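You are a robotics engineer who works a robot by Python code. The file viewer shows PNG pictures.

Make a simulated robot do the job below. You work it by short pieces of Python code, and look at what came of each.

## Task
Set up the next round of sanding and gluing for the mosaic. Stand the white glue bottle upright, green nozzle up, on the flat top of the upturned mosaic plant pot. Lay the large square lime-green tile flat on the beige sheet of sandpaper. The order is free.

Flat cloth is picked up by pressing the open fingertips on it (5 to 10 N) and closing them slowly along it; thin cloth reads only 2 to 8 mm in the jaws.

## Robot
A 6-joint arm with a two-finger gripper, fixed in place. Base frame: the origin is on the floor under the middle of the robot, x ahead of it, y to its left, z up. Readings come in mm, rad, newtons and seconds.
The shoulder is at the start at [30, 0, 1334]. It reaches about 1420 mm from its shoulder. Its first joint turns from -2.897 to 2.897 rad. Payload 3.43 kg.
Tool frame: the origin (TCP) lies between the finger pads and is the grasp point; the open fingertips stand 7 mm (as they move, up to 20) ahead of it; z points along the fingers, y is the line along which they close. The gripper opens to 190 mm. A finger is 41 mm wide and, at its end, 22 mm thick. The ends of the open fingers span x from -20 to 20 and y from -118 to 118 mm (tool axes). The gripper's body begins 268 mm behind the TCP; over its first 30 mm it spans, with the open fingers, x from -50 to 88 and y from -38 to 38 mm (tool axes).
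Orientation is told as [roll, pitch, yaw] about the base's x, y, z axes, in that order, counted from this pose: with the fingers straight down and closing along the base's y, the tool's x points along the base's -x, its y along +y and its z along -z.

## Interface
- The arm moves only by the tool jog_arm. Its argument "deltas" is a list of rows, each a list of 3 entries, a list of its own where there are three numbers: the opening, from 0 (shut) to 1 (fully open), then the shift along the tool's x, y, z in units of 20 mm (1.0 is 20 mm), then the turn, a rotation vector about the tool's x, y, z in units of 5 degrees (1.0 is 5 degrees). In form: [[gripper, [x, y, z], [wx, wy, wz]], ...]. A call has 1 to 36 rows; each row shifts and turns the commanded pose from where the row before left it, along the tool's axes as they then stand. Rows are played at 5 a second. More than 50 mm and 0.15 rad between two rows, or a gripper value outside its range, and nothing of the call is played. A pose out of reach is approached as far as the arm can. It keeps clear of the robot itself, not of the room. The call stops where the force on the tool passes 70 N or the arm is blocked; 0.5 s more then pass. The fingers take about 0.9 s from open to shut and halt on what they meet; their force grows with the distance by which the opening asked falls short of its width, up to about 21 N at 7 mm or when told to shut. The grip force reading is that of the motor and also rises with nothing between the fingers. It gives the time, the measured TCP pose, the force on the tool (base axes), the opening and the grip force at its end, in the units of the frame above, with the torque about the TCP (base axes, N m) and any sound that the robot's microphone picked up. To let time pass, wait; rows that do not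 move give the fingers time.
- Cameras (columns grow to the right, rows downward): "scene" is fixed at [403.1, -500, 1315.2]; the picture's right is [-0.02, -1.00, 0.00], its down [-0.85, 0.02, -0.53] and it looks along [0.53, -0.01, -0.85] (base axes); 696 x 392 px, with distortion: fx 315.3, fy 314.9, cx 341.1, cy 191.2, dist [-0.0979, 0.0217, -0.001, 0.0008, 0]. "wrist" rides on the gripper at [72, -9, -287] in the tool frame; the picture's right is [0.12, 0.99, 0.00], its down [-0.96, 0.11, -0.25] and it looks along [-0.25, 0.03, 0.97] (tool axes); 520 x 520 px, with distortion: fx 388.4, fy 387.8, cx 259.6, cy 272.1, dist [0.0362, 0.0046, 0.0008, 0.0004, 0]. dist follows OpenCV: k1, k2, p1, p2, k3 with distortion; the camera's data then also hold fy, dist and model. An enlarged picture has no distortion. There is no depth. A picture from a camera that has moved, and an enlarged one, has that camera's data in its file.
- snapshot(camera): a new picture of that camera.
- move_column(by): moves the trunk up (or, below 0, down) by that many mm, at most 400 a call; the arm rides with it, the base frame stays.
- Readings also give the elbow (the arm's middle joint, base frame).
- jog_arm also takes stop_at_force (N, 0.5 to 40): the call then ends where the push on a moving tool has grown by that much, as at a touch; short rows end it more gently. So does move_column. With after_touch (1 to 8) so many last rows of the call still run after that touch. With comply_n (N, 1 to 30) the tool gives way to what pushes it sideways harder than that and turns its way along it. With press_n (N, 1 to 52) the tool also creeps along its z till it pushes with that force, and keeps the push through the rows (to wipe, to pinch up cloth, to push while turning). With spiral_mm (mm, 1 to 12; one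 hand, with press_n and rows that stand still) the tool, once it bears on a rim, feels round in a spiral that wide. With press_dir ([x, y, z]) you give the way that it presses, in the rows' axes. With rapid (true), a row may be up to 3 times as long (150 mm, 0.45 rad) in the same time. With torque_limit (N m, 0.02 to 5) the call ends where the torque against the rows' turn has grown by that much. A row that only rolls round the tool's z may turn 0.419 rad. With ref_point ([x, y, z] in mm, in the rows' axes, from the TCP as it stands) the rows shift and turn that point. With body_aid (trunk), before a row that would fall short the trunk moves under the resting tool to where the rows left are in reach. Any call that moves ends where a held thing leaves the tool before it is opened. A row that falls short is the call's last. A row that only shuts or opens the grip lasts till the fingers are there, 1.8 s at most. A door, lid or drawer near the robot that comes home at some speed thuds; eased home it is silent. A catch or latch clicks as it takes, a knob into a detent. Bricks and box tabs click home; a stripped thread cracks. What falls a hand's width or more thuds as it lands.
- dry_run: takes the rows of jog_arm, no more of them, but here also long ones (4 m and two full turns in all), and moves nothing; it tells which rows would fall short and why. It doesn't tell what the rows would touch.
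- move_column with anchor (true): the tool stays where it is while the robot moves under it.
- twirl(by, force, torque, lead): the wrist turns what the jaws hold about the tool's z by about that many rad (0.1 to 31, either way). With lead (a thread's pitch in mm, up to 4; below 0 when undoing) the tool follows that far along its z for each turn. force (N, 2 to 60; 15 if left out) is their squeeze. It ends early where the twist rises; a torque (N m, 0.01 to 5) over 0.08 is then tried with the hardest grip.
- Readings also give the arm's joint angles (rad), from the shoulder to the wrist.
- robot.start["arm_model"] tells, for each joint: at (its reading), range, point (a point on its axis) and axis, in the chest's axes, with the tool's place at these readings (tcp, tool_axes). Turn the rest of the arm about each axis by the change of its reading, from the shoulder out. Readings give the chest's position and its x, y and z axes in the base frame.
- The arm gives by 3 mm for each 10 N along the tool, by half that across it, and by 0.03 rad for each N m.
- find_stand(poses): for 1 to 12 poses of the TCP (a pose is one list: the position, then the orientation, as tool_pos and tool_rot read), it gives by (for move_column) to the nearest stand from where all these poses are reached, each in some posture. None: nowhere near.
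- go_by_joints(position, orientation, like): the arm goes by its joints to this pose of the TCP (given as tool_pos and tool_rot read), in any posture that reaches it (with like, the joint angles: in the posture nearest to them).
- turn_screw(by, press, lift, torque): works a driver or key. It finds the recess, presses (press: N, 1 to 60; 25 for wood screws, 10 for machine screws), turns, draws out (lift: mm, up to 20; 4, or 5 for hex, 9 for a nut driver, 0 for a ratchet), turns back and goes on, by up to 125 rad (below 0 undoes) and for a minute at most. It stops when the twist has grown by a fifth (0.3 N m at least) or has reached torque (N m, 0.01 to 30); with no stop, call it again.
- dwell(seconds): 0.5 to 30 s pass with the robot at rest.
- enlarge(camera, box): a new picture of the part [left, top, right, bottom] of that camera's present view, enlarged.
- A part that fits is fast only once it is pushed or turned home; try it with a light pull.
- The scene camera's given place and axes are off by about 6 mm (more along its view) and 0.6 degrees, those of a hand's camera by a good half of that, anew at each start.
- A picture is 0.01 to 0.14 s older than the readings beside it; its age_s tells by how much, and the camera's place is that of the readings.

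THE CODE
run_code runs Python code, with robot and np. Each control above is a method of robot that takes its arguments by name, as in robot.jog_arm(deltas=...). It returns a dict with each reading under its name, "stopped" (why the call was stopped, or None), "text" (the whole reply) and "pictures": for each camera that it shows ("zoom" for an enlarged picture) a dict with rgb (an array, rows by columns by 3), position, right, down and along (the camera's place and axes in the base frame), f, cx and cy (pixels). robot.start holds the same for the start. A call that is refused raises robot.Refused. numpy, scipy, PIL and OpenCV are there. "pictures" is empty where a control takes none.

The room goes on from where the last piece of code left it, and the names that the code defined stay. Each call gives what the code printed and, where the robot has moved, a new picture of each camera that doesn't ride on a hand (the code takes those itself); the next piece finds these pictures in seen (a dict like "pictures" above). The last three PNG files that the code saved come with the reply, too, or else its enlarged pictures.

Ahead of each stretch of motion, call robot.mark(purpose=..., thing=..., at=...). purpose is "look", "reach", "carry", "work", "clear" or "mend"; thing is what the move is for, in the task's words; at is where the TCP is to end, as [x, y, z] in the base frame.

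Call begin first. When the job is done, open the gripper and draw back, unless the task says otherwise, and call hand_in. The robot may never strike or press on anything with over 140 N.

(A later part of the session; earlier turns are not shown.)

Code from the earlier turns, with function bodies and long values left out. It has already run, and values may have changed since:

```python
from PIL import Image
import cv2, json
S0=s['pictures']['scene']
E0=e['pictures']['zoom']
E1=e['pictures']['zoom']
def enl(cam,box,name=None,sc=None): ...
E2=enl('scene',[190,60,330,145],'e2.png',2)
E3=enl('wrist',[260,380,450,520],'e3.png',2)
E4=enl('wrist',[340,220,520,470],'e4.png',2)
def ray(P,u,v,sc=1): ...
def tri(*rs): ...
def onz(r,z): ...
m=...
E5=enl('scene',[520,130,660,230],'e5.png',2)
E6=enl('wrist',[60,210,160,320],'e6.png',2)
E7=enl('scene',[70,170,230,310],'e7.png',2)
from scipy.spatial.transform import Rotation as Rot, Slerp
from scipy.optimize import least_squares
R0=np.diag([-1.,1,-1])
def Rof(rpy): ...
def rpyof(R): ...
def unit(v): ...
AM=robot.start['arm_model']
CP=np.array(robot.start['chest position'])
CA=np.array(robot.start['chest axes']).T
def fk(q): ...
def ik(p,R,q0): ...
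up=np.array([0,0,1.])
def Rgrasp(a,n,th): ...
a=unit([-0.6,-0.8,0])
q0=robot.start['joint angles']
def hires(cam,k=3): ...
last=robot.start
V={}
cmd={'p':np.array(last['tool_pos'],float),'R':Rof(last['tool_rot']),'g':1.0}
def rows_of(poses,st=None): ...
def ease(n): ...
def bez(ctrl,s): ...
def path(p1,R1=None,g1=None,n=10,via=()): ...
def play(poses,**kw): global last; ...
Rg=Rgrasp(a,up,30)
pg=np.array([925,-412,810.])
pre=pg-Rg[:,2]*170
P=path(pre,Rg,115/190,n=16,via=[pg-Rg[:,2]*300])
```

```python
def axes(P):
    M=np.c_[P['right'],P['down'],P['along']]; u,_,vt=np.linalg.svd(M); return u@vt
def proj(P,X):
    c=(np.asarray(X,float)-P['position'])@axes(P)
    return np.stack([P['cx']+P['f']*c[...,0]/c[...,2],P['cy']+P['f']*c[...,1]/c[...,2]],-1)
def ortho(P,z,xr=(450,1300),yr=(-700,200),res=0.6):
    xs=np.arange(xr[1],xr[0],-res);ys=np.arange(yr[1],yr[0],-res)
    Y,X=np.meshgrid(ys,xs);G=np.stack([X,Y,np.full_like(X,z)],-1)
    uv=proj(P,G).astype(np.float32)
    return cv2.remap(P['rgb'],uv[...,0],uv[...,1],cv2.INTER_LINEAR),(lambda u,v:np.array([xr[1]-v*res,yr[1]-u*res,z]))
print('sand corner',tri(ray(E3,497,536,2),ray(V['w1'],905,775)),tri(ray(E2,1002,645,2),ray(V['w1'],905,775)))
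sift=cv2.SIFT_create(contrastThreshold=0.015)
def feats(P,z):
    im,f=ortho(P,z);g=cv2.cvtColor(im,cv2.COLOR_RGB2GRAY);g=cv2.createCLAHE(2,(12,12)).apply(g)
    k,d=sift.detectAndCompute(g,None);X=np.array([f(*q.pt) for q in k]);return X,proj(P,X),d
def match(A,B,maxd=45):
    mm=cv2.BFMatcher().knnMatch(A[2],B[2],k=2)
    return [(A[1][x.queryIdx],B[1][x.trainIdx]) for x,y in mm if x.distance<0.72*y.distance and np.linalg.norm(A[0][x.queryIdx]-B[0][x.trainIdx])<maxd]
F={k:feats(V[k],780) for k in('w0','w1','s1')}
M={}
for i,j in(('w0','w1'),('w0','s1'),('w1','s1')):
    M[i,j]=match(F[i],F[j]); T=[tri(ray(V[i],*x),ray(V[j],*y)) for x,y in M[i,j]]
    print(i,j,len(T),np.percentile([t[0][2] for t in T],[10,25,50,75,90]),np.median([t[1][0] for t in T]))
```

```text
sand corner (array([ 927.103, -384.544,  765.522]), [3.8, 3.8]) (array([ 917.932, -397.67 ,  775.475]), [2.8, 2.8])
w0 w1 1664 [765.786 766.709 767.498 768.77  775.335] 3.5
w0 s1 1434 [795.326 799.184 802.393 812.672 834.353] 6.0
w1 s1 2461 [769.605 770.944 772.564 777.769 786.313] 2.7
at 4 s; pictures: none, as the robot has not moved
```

```python
def corr(P,x,k=None):
    Q=dict(P);A=axes(P)
    e=x[0:6] if P['cam']=='wrist' else x[6:12]
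    pos=P['position']+A@e[:3];A=A@Rot.from_rotvec(e[3:]).as_matrix()
    if k in WK:
        e=x[15+6*WK.index(k):21+6*WK.index(k)]; pos=pos+e[:3];A=A@Rot.from_rotvec(e[3:]).as_matrix()
    Q.update(position=pos,right=A[:,0],down=A[:,1],along=A[:,2]);return Q
def rays(P,uv):
    d=np.c_[(uv[:,0]-P['cx'])/P['f'],(uv[:,1]-P['cy'])/P['f'],np.ones(len(uv))]@axes(P).T
    return d/np.linalg.norm(d,axis=1)[:,None]
def tri2(A,B,ua,ub):
    d1,d2=rays(A,ua),rays(B,ub);b=B['position']-A['position'];n=np.cross(d1,d2);nn=(n*n).sum(1)
    t1=(np.cross(b,d2)*n).sum(1)/nn;t2=(np.cross(b,d1)*n).sum(1)/nn
    X=(A['position']+d1*t1[:,None]+B['position']+d2*t2[:,None])/2
    return X,(n@b)/np.sqrt(nn)/(t1+t2)*1200,np.sqrt(nn)
def solve(M,x=None,extra=None):
    sig=np.r_[[2.5,2.5,4],[.005]*3,[4,4,8],[.008]*3,[100,.002,.002],np.tile([.6]*3+[.001]*3,len(WK))]
    x0=np.zeros(len(sig));x0[12]=770
    x=x0.copy() if x is None else np.r_[x,np.zeros(len(sig)-len(x))]
    D={k:(np.array([p[0] for p in v]),np.array([p[1] for p in v])) for k,v in M.items()}
    for it in range(3):
        sel={}
        for (i,j),(ua,ub) in D.items():
            X,e,s=tri2(corr(V[i],x,i),corr(V[j],x,j),ua,ub)
            ok=np.abs(e-np.median(e))<(4 if it==0 else 1.0)
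            pl=ok&(np.abs(X[:,2]-x[12])*s<1.2) if it else np.zeros(len(X),bool)
            sel[i,j]=ok,pl
        def f(x):
            r=[(x-x0)/sig]
            for (i,j),(ua,ub) in D.items():
                X,e,s=tri2(corr(V[i],x,i),corr(V[j],x,j),ua,ub);ok,pl=sel[i,j]
                h=(X[:,2]-x[12]-x[13]*(X[:,0]-850)-x[14]*(X[:,1]+350))*s
                r+=[np.tanh(e[ok]/.6)*.6/1.0,np.tanh(h[pl]/.6)*.6/1.0]
            if extra: r.append(extra(x))
            return np.concatenate(r)
        r=least_squares(f,x,x_scale=sig);x=r.x
        print(it,round(r.cost,1),[(int(a.sum()),int(b.sum())) for a,b in sel.values()])
    print(x);print('sd',np.sqrt(np.diag(np.linalg.inv(r.jac.T@r.jac)))[:15])
    return x
WK=['w0','w1'];X_=solve(M)
C={k:corr(V[k],X_,k) for k in V}
for E in(E0,E1,E2,E5,E7):E['cam']='scene'
for E in(E3,E4,E6):E['cam']='wrist'
c2,c3=corr(E2,X_),corr(E3,X_,'w0')
w1={'sand far R':(905,775),'tile near R':(898,918),'tile far R':(762,1065),'lab1':(883,808),'lab2':(791,794),'lab3':(785,871),'lab4':(874,882),'ru1':(867,971),'ru2':(768,957),'ru3':(767,980),'ru4':(864,995),'block':(368,886),'blockb':(584,769)}
for k,(p,q) in m.items(): print(k,*tri(ray(c2,*p,2),ray(c3,*q,2),ray(C['w1'],*w1[k])))
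print('tile far L',*tri(ray(c2,172,353,2),ray(C['w1'],972,1154)))
print('nozzle',*tri(ray(c3,98,368,2),ray(C['w1'],845,453)))
E8=enl('wrist',[170,110,320,320],'e8.png',3);E8['cam']='wrist'
E9=enl('scene',[245,70,375,150],'e9.png',2);E9['cam']='scene'
```

```text
0 56.7 [(1662, 0), (1428, 0), (2054, 0)]
1 92.4 [(1654, 118), (1421, 294), (2444, 99)]
2 120.7 [(1654, 883), (1421, 1179), (2444, 475)]
[ -1.999  -0.351   1.327   0.001  -0.006   0.001  -4.758  -3.1     6.496   0.001  -0.004  -0.005 763.449   0.001  -0.001  -0.107  -0.081  -0.229
   0.001  -0.      0.      0.026  -0.024   0.223  -0.001   0.     -0.   ]
sd [1.838 1.868 2.503 0.002 0.002 0.003 1.688 2.293 2.255 0.002 0.002 0.002 3.973 0.002 0.001]
sand far R [ 929.638 -389.495  763.211] [0.2, 0.4, 0.2]
tile near R [ 963.983 -335.027  787.227] [0.4, 0.1, 0.3]
tile far R [1084.109 -273.985  786.812] [0.1, 0.5, 0.5]
lab1 [ 924.398 -411.317  812.07 ] [0.8, 0.6, 0.4]
lab2 [ 953.979 -433.413  810.041] [0.2, 0.0, 0.2]
lab3 [ 975.844 -404.392  814.039] [0.8, 0.6, 1.3]
lab4 [ 946.223 -382.595  816.334] [1.4, 1.2, 0.4]
ru1 [ 975.989 -338.22   816.877] [1.3, 1.1, 0.7]
ru2 [1012.18  -364.633  815.383] [0.3, 0.4, 0.1]
ru3 [1018.868 -355.27   817.814] [0.5, 0.2, 0.7]
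ru4 [ 983.874 -327.92   818.302] [0.9, 0.8, 1.7]
block [1197.969 -444.509  728.327] [10.3, 26.4, 26.2]
blockb [1052.558 -461.463  764.213] [0.3, 0.4, 0.1]
tile far L [1021.659 -153.694  787.633] [0.1, 0.1]
nozzle [ 871.517 -528.235  780.742] [0.3, 0.3]
e8.png {'position': array([ 756.1, -650.2, 1171.1]), 'right': array([-0.855,  0.515, -0.058]), 'down': array([0.336, 0.636, 0.694]), 'along': array([ 0.394,  0.574, -0.717]), 'f': 964.2, 'cx': 296.1, 'cy': 400.8, 'age_s': 0.03} (520, 520, 3)
e9.png {'position': array([ 403.1, -500. , 1315.2]), 'right': array([-0.025, -1.   ,  0.   ]), 'down': array([-0.846,  0.021, -0.533]), 'along': array([ 0.533, -0.013, -0.846]), 'f': 1483.9, 'cx': 498.5, 'cy': 583.9, 'age_s': 0.05} (390, 696, 3)
at 4 s; pictures: e8.png, e9.png
```

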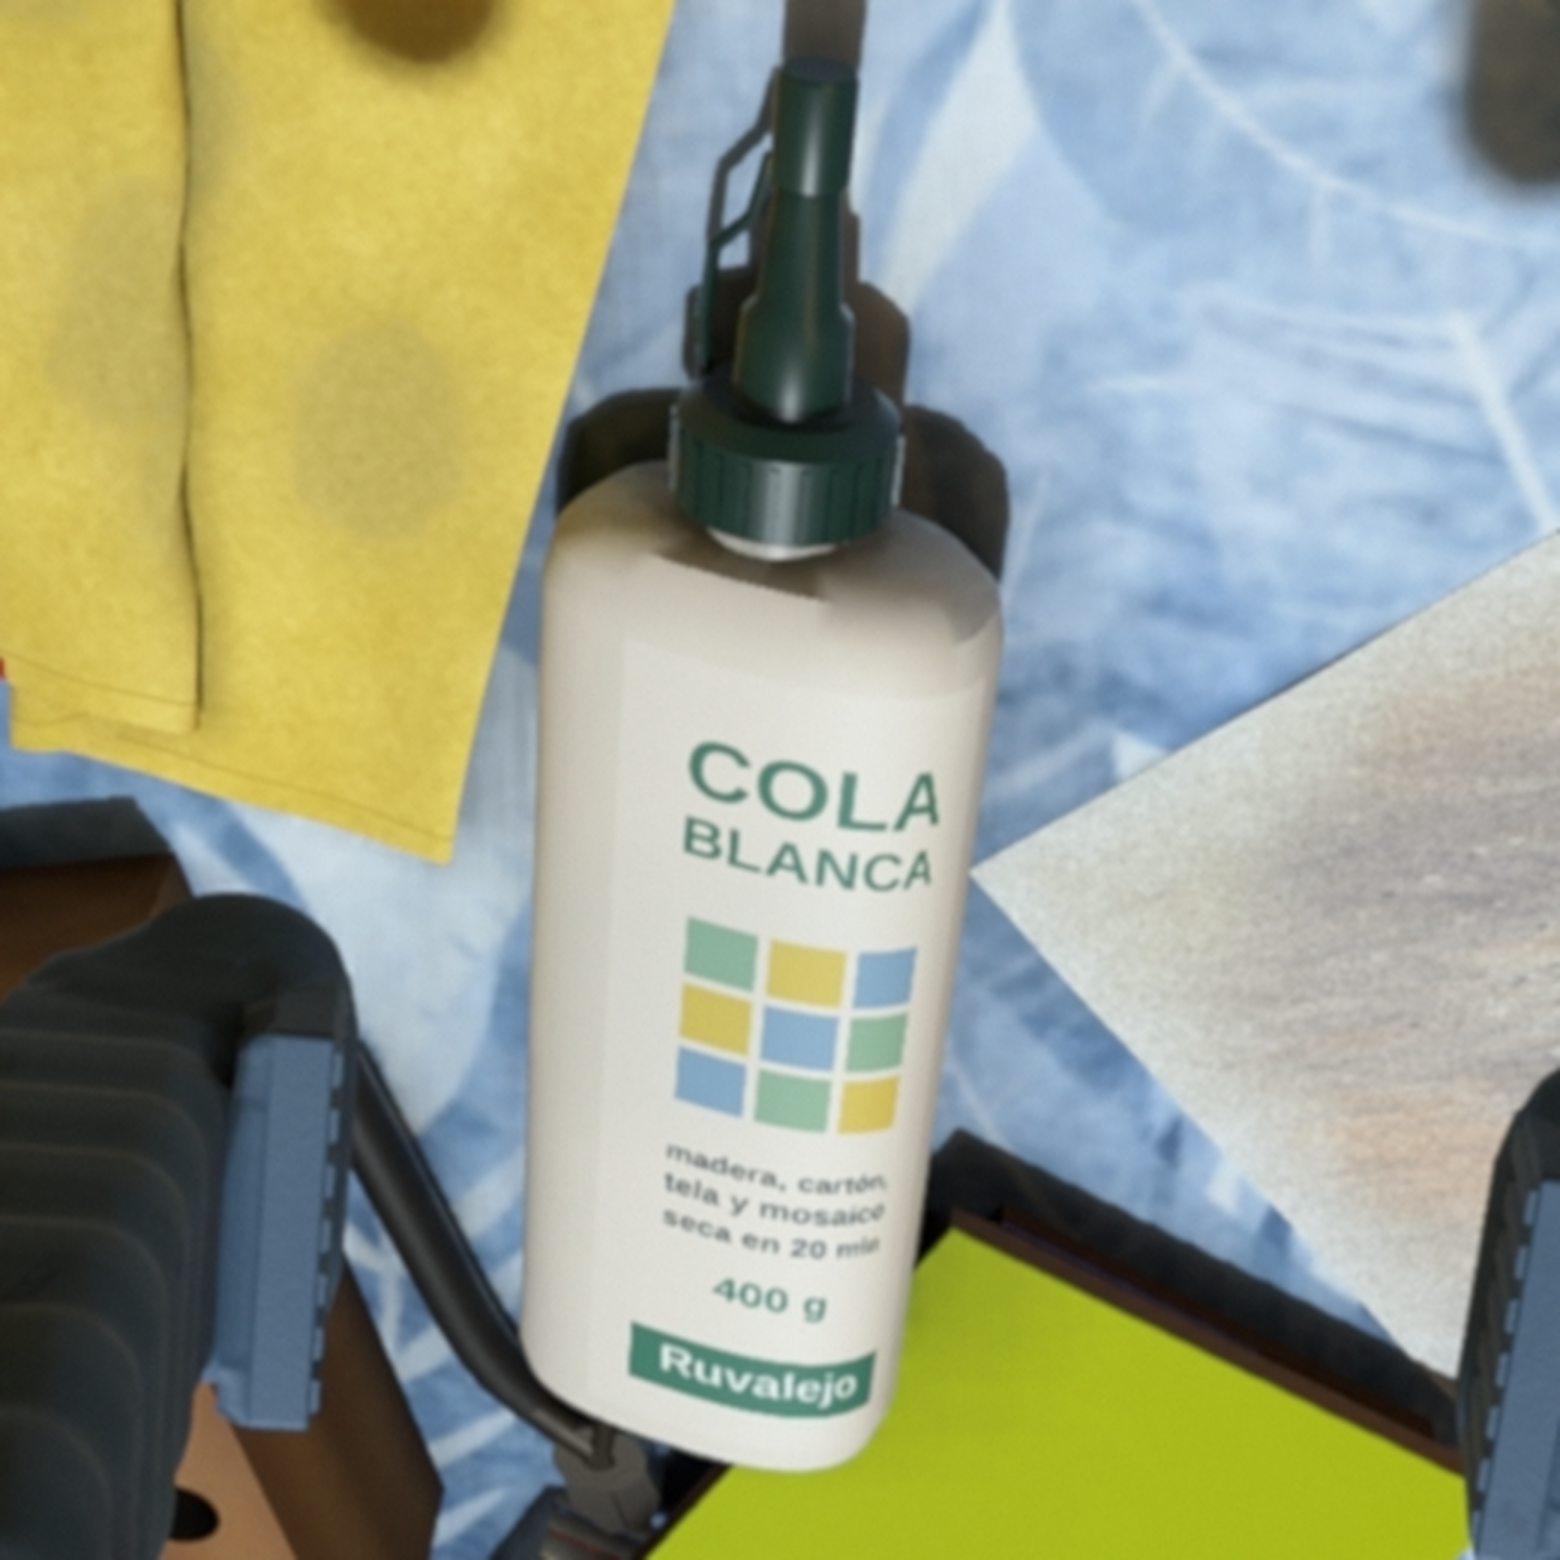

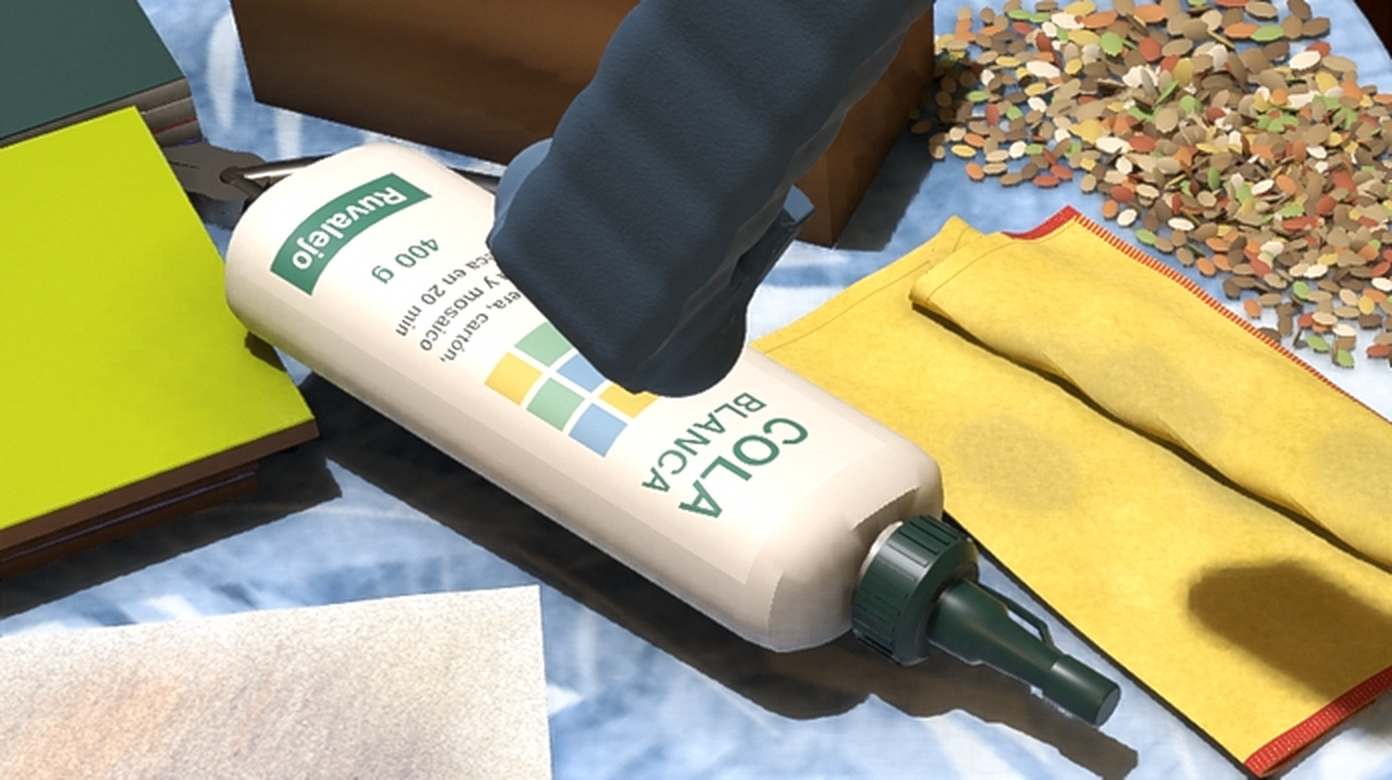

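```python
c8,c9=corr(E8,X_,'w1'),corr(E9,X_)
tip,e=tri(ray(c8,818,70,3),ray(c9,1107,703,2),ray(c3,98,370,2));print(tip,e)
# surface points from matches
SP=[]
for (i,j),v in M.items():
    X,e,s=tri2(C[i],C[j],np.array([p[0] for p in v]),np.array([p[1] for p in v]))
    ok=(abs(e)<.6)&(X[:,2]>800)&(X[:,2]<825)&(np.linalg.norm(X[:,:2]-[960,-395],axis=1)<75)&(s>.25);SP+=list(X[ok])
SP=np.array(SP);print(len(SP))
sil=[ray(c8,543,620,3),ray(c8,523,1320,3),ray(c8,1000,660,3),ray(c8,897,1390,3),ray(c9,262,340,2),ray(c9,740,637,2),ray(c9,440,160,2),ray(c9,905,435,2),ray(c3,205,612,2),ray(c3,555,930,2),ray(c3,355,458,2),ray(c3,715,790,2)]
def bframe(x):
    a=np.array([np.cos(x[0])*np.cos(x[1]),np.sin(x[0])*np.cos(x[1]),np.sin(x[1])]);w=unit(np.cross(a,up));n=np.cross(w,a)
    Rr=Rot.from_rotvec(a*x[2]);return a,Rr.apply(w),Rr.apply(n)
def fb(x):
    a,w,n=bframe(x);A,B,p=x[3:6];q=p/(p-1);r=[];t=tip+w*x[6]+n*x[7]
    for o,d in sil:
        N=unit(np.cross(d,a));r.append(abs(N@(o-t))-(abs(A*N@w)**q+abs(B*N@n)**q)**(1/q))
    D=SP-t;r+=list(((abs(D@w/A)**p+abs(D@n/B)**p)**(1/p)-1)*B*.5)
    return np.r_[r,x[6],x[7],(p-2.6)]
r=least_squares(fb,[np.radians(233),-.07,0,35,20,2.6,0,0],loss='soft_l1');print(r.x,np.degrees(r.x[:3]),r.fun[:12])
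ba,bw,bn=bframe(r.x);BA,BB,BP=r.x[3:6];btip=tip+bw*r.x[6]+bn*r.x[7]
def draw(P,polys,name,sc=2):
    im=cv2.resize(P['rgb'],None,fx=sc,fy=sc,interpolation=cv2.INTER_CUBIC)
    for pl in polys: cv2.polylines(im,[((proj(P,pl)+.5)*sc-.5).round().astype(np.int32)],True,(255,0,0),1,cv2.LINE_AA)
    Image.fromarray(im).save(name)
t=np.linspace(0,2*np.pi,60);se=lambda c:np.sign(c)*abs(c)**(2/BP)
rings=[btip-ba*L+np.outer(se(np.cos(t))*BA,bw)+np.outer(se(np.sin(t))*BB,bn) for L in(80,155,230)]
draw(c8,rings,'a.png');draw(c9,rings,'b.png');draw(c3,rings,'c.png')
print(ba,bw,bn,btip-ba*155)
print('plier handle end',tri(ray(c2,1165,324,2),ray(c3,316,838,2)),onz(ray(c3,316,838,2),770),'cloth corner',onz(ray(c8,450,862,3),765))
```

```text
[ 871.575 -528.783  782.195] [0.5, 0.3, 0.7]
212
[ 4.065 -0.069 -0.277 35.588 21.313  2.817  0.103 -0.233] [232.892  -3.957 -15.897] [ 0.034 -0.2   -0.029  0.743  0.259  0.248  0.46   0.172 -0.622  0.141 -0.137 -0.51 ]
[-0.602 -0.796 -0.069] [-0.778  0.565  0.273] [ 0.178 -0.218  0.959] [ 964.746 -405.357  792.697]
plier handle end (array([1049.341, -430.832,  769.603]), [0.4, 0.4]) [1048.491 -431.274  770.   ] cloth corner [1009.148 -436.782  765.   ]
at 4 s; pictures: a.png, b.png, c.png
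```

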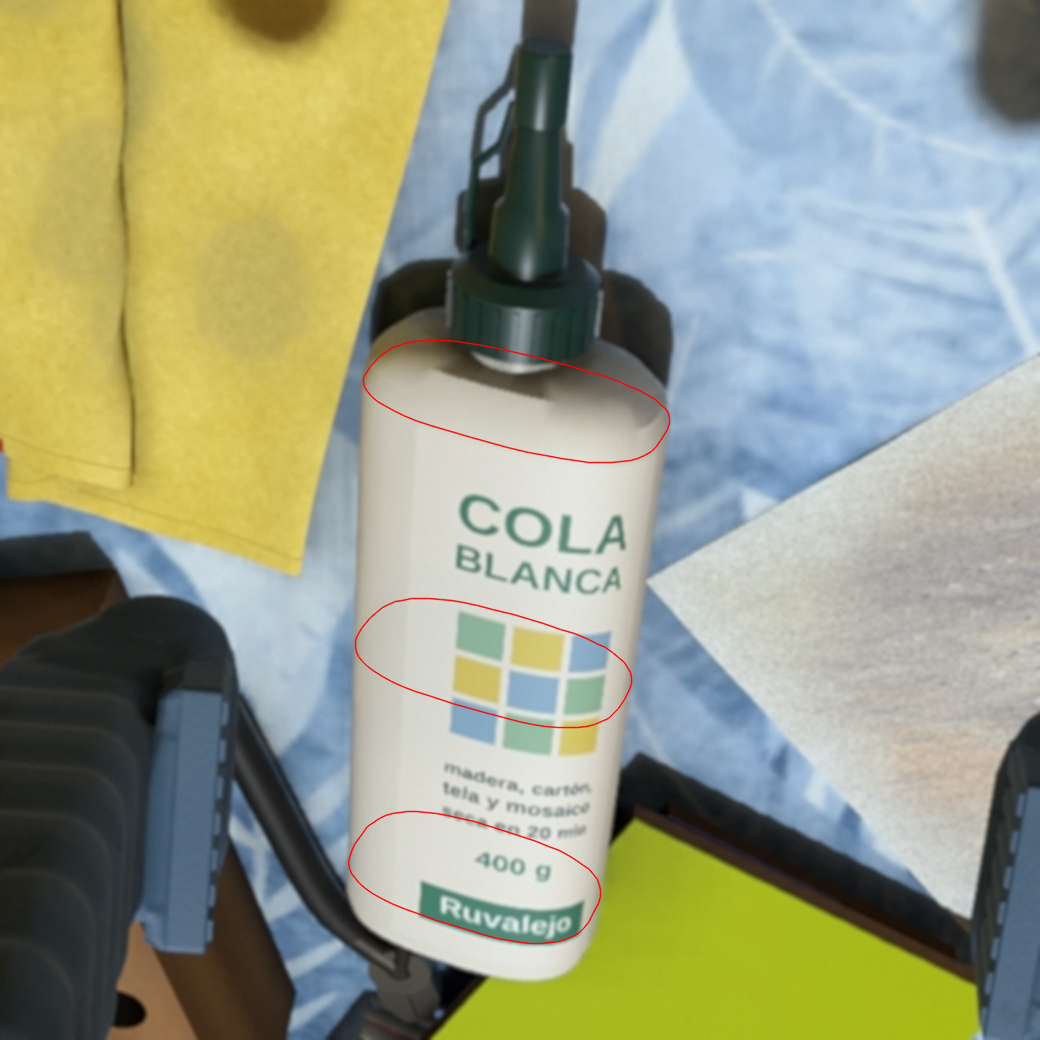

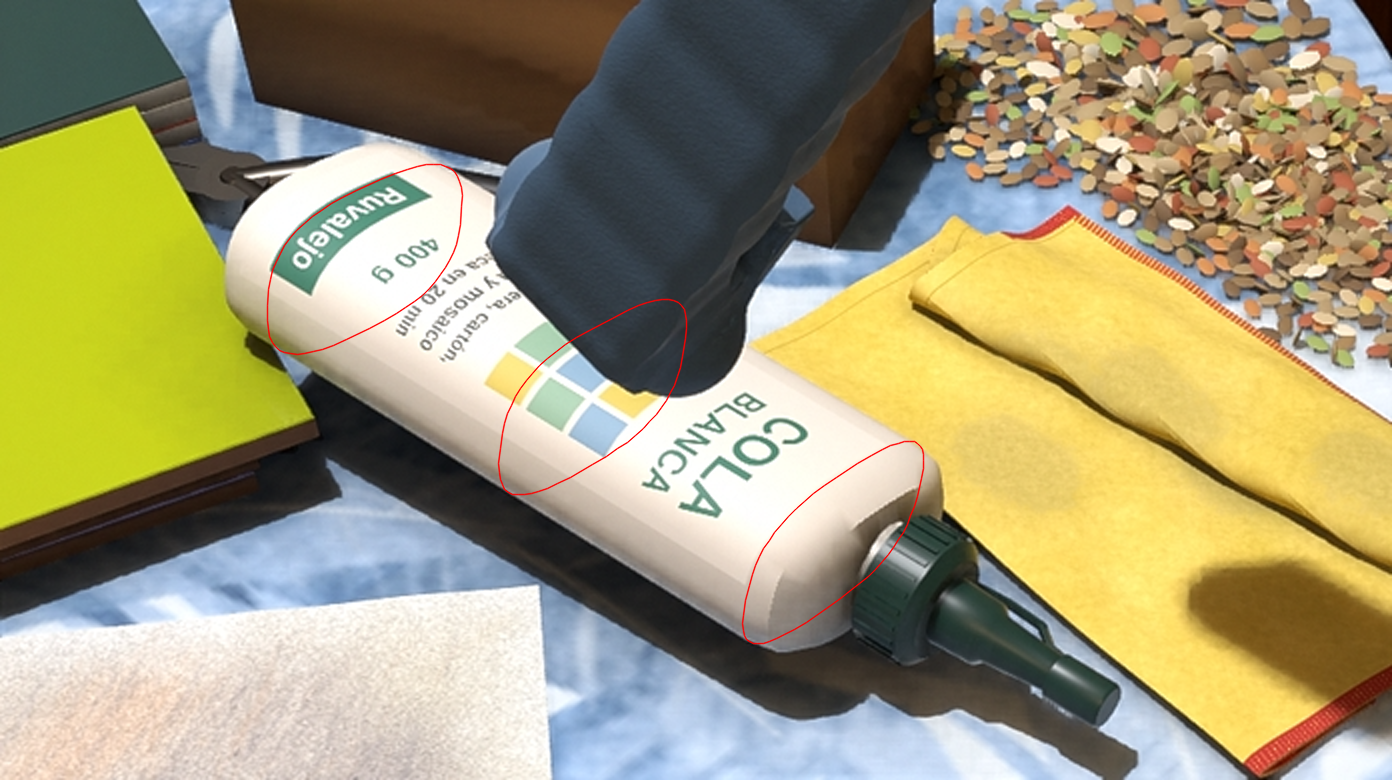

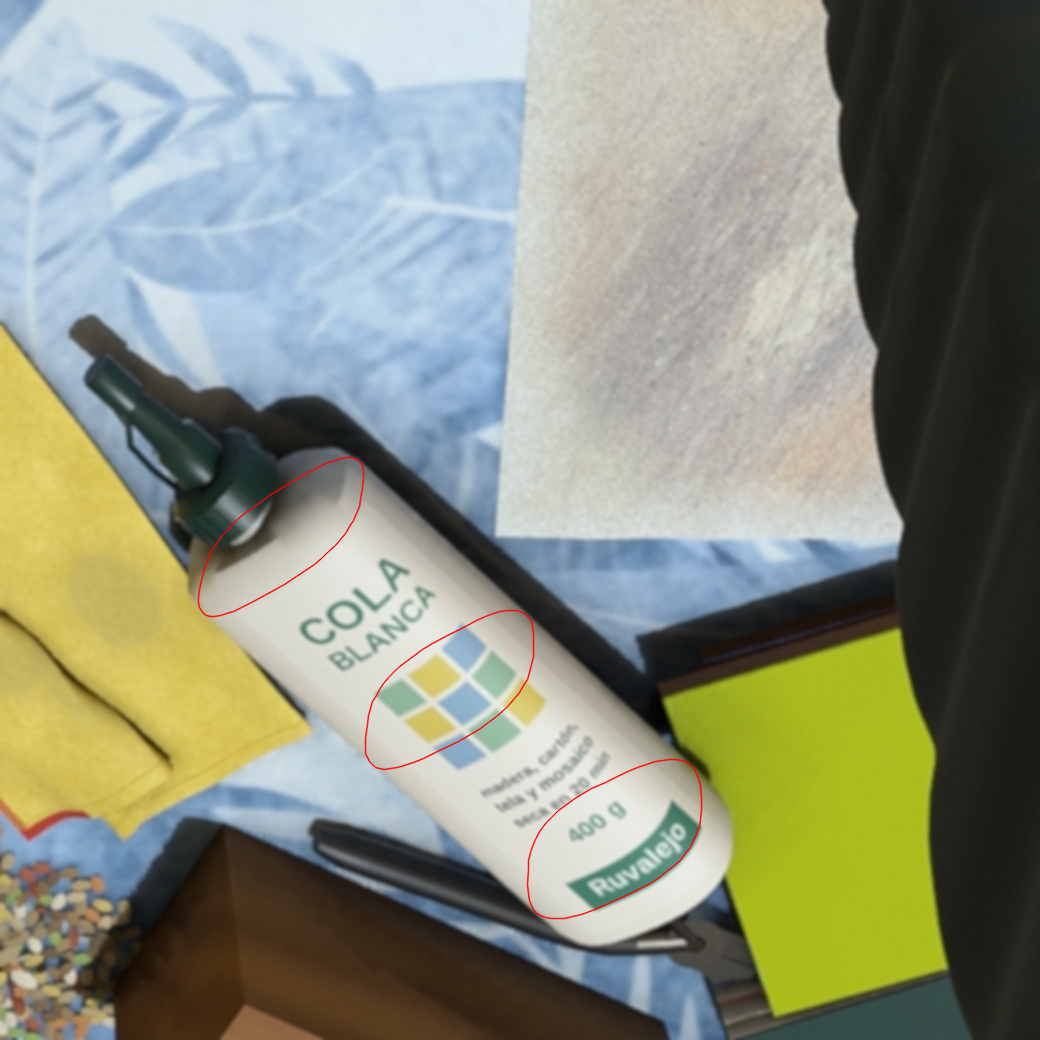

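```python
e8={'lab1':(917,947),'lab2':(687,916),'lab3':(674,1097),'lab4':(892,1129),'ru1':(877,1351),'ru2':(631,1321),'ru3':(628,1373),'ru4':(869,1409)}
w0_=unit(np.cross(ba,up));n0_=np.cross(w0_,ba);LP={}
for k in e8:
    p,e=tri(ray(c2,*m[k][0],2),ray(c3,*m[k][1],2),ray(c8,*e8[k],3));LP[k]=p;print(k,p,e,np.array([ba,w0_,n0_])@(p-btip))
im=np.full((800,1000,3),255,np.uint8)
T=lambda p:(int(500+10*((p-btip)@w0_)),int(400-10*((p-btip)@n0_)))
for p in SP:cv2.circle(im,T(p),2,(0,0,255),-1)
for p in LP.values():cv2.circle(im,T(p),4,(0,160,0),-1)
for p in rings[1]:cv2.circle(im,T(p),2,(255,0,0),-1)
for o,d in sil:cv2.line(im,T(o+d*300),T(o+d*1000),(0,0,0),1)
Image.fromarray(im).save('a.png')
rings=[btip-ba*L+np.outer(se(np.cos(t))*BA,bw)+np.outer(se(np.sin(t))*BB,bn) for L in(248,)]
draw(c9,rings,'b.png');draw(c3,rings,'c.png')
```

```text
lab1 [ 924.478 -411.41   811.684] [0.6, 0.8, 0.3] [-127.258   28.461   20.952]
lab2 [ 954.409 -433.348  809.559] [0.2, 0.1, 0.1] [-127.672   -8.644   18.793]
lab3 [ 976.134 -404.556  813.029] [0.1, 0.1, 0.1] [-163.894   -8.6     19.766]
lab4 [ 947.033 -382.468  815.122] [1.1, 1.4, 0.4] [-164.097   27.935   21.849]
ru1 [ 976.31  -338.183  816.184] [1.1, 1.3, 0.4] [-217.024   31.305   19.252]
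ru2 [1012.402 -364.578  815.14 ] [0.3, 0.5, 0.2] [-217.676  -13.403   18.161]
ru3 [1019.539 -355.144  816.828] [0.2, 0.2, 0.0] [-229.593  -13.403   19.029]
ru4 [ 984.463 -327.783  817.251] [0.5, 0.4, 0.8] [-230.28    31.078   19.405]
at 4 s; pictures: a.png, b.png, c.png
```

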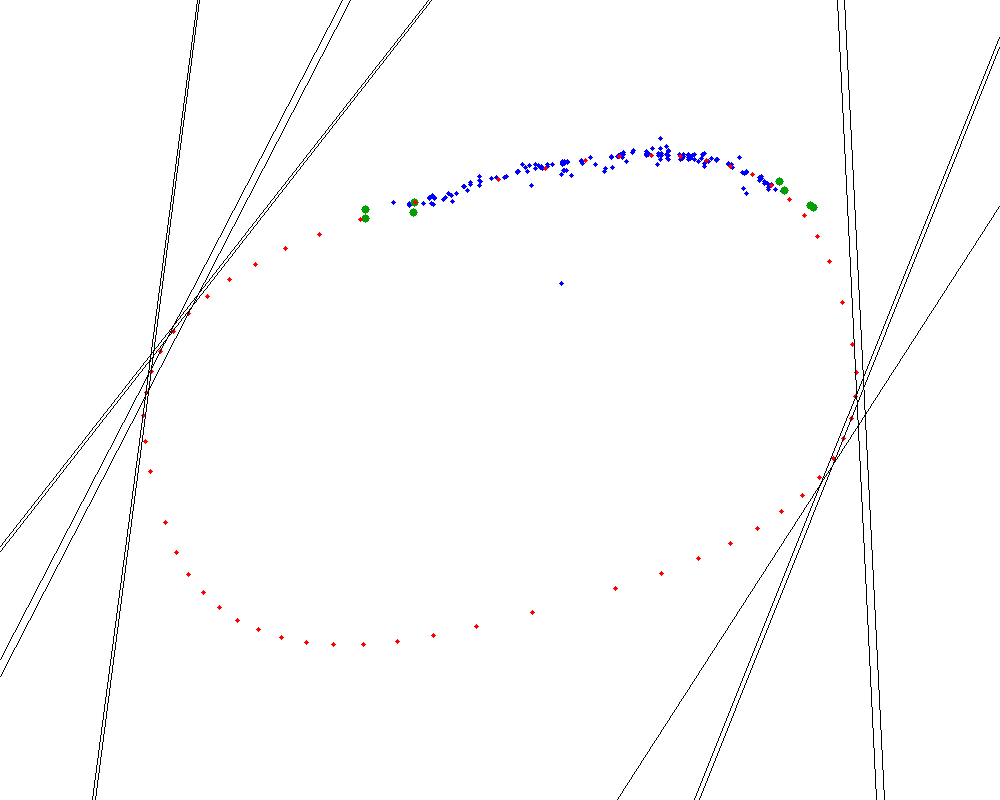

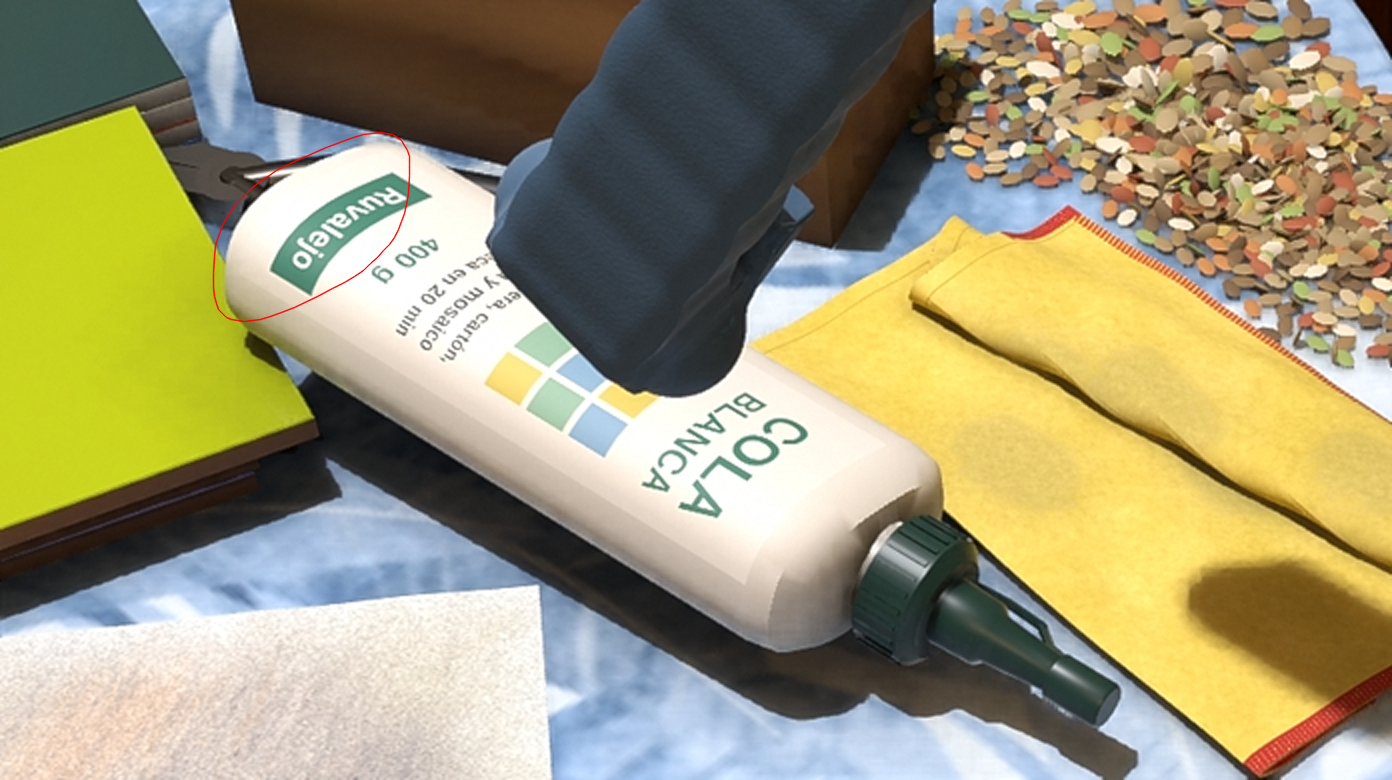

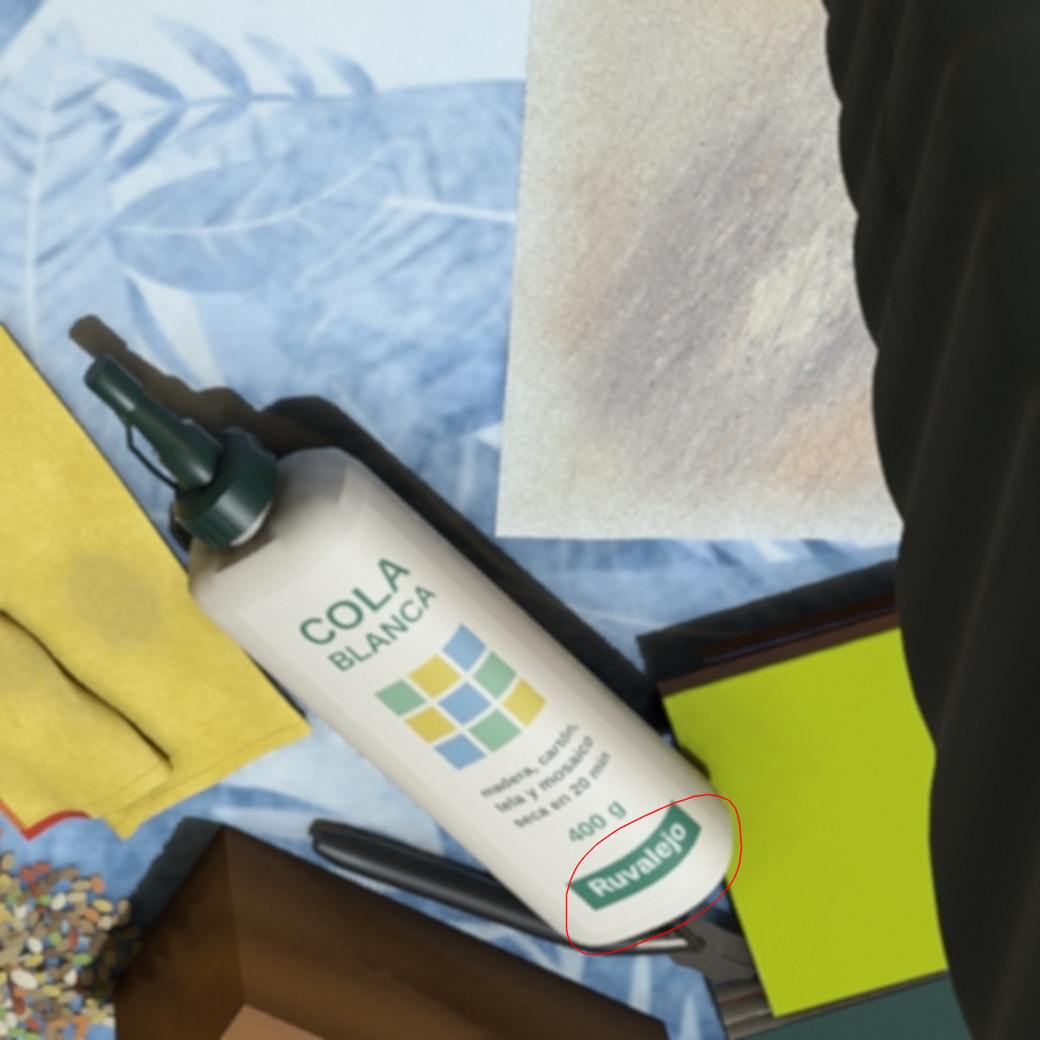

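```python
c5,c6,c7,c4=corr(E5,X_),corr(E6,X_,'w0'),corr(E7,X_),corr(E4,X_,'w0')
tl=lambda P,p:P['tR'].T@(p-P['tp'])
for k,(p,q) in {'near in':((595,513),(727,337)),'near out':((655,503),(645,335)),'far in':((447,226),(708,852)),'far out':((505,216),(629,850)),'bottom near':((503,640),(735,257))}.items():
    X,e=tri(ray(c5,*p,2),ray(c6,*q,2));print(k,tl(V['w0'],X),e)
print('leaf',*tri(ray(c7,920,403,2),ray(c4,940,337,2)),*tri(ray(c7,978,360,2),ray(c4,887,375,2)))
# pot top height by plane sweep between scene and first wrist view
best=[]
for z in np.arange(840,900,2.):
    h=onz(ray(c7,614,282,2),z)
    xr=(h[0]-45,h[0]+45);yr=(h[1]-90,h[1]-80)
    A=ortho(C['s1'],z,xr,yr,.4)[0].mean(2);B=ortho(c4,z,xr,yr,.4)[0].mean(2)
    print(z,h,onz(ray(c7,885,215,2),z),onz(ray(c4,991,460,2),z))
Ea=enl('wrist',[150,220,220,320],'a.png',2);Eb=enl('wrist',[320,240,390,340],'b.png',2)
Ec=enl('scene',[280,20,400,120],'c.png',2)
```

```text
near in [ 18.682 -87.175 -37.708] [0.0, 0.0]
near out [ 18.556 -92.248 -39.327] [0.1, 0.1]
far in [-18.552 -87.239 -37.912] [0.1, 0.1]
far out [-18.204 -92.14  -40.048] [0.2, 0.2]
bottom near [ 18.835 -95.454 -10.215] [0.0, 0.0]
leaf [ 598.685 -253.3    856.595] [0.5, 0.5] [ 613.943 -265.636  853.856] [0.1, 0.1]
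840.0 [ 649.842 -133.986  840.   ] [ 673.11  -215.446  840.   ] [ 643.687 -213.22   840.   ]
842.0 [ 648.822 -135.519  842.   ] [ 671.99  -216.634  842.   ] [ 643.025 -214.704  842.   ]
844.0 [ 647.801 -137.053  844.   ] [ 670.871 -217.822  844.   ] [ 642.363 -216.188  844.   ]
846.0 [ 646.78  -138.586  846.   ] [ 669.752 -219.01   846.   ] [ 641.701 -217.673  846.   ]
848.0 [ 645.76 -140.12  848.  ] [ 668.632 -220.198  848.   ] [ 641.039 -219.157  848.   ]
850.0 [ 644.739 -141.653  850.   ] [ 667.513 -221.386  850.   ] [ 640.377 -220.641  850.   ]
852.0 [ 643.718 -143.187  852.   ] [ 666.393 -222.573  852.   ] [ 639.715 -222.126  852.   ]
854.0 [ 642.698 -144.72   854.   ] [ 665.274 -223.761  854.   ] [ 639.054 -223.61   854.   ]
856.0 [ 641.677 -146.254  856.   ] [ 664.155 -224.949  856.   ] [ 638.392 -225.094  856.   ]
858.0 [ 640.657 -147.787  858.   ] [ 663.035 -226.137  858.   ] [ 637.73  -226.579  858.   ]
860.0 [ 639.636 -149.321  860.   ] [ 661.916 -227.325  860.   ] [ 637.068 -228.063  860.   ]
862.0 [ 638.615 -150.854  862.   ] [ 660.797 -228.513  862.   ] [ 636.406 -229.548  862.   ]
864.0 [ 637.595 -152.388  864.   ] [ 659.677 -229.7    864.   ] [ 635.744 -231.032  864.   ]
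866.0 [ 636.574 -153.921  866.   ] [ 658.558 -230.888  866.   ] [ 635.083 -232.516  866.   ]
868.0 [ 635.553 -155.454  868.   ] [ 657.439 -232.076  868.   ] [ 634.421 -234.001  868.   ]
870.0 [ 634.533 -156.988  870.   ] [ 656.319 -233.264  870.   ] [ 633.759 -235.485  870.   ]
872.0 [ 633.512 -158.521  872.   ] [ 655.2   -234.452  872.   ] [ 633.097 -236.969  872.   ]
874.0 [ 632.492 -160.055  874.   ] [ 654.081 -235.64   874.   ] [ 632.435 -238.454  874.   ]
876.0 [ 631.471 -161.588  876.   ] [ 652.961 -236.827  876.   ] [ 631.773 -239.938  876.   ]
878.0 [ 630.45  -163.122  878.   ] [ 651.842 -238.015  878.   ] [ 631.112 -241.422  878.   ]
880.0 [ 629.43  -164.655  880.   ] [ 650.723 -239.203  880.   ] [ 630.45  -242.907  880.   ]
882.0 [ 628.409 -166.189  882.   ] [ 649.603 -240.391  882.   ] [ 629.788 -244.391  882.   ]
884.0 [ 627.388 -167.722  884.   ] [ 648.484 -241.579  884.   ] [ 629.126 -245.875  884.   ]
886.0 [ 626.368 -169.256  886.   ] [ 647.364 -242.766  886.   ] [ 628.464 -247.36   886.   ]
888.0 [ 625.347 -170.789  888.   ] [ 646.245 -243.954  888.   ] [ 627.802 -248.844  888.   ]
890.0 [ 624.327 -172.323  890.   ] [ 645.126 -245.142  890.   ] [ 627.141 -250.328  890.   ]
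892.0 [ 623.306 -173.856  892.   ] [ 644.006 -246.33   892.   ] [ 626.479 -251.813  892.   ]
894.0 [ 622.285 -175.39   894.   ] [ 642.887 -247.518  894.   ] [ 625.817 -253.297  894.   ]
896.0 [ 621.265 -176.923  896.   ] [ 641.768 -248.706  896.   ] [ 625.155 -254.782  896.   ]
898.0 [ 620.244 -178.457  898.   ] [ 640.648 -249.893  898.   ] [ 624.493 -256.266  898.   ]
a.png {'position': array([ 756.1, -650.2, 1171.1]), 'right': array([-0.855,  0.515, -0.058]), 'down': array([0.336, 0.636, 0.694]), 'along': array([ 0.394,  0.574, -0.717]), 'f': 2017.1, 'cx': 646.5, 'cy': 270.9, 'age_s': 0.03} (520, 520, 3)
b.png {'position': array([ 756.1, -650.2, 1171.1]), 'right': array([-0.855,  0.515, -0.058]), 'down': array([0.336, 0.636, 0.694]), 'along': array([ 0.394,  0.574, -0.717]), 'f': 2020.5, 'cx': -234.3, 'cy': 167.1, 'age_s': 0.03} (520, 520, 3)
c.png {'position': array([ 403.1, -500. , 1315.2]), 'right': array([-0.025, -1.   ,  0.   ]), 'down': array([-0.846,  0.021, -0.533]), 'along': array([ 0.533, -0.013, -0.846]), 'f': 1166.8, 'cx': 352.6, 'cy': 654.4, 'age_s': 0.05} (390, 696, 3)
at 4 s; pictures: a.png, b.png, c.png
```

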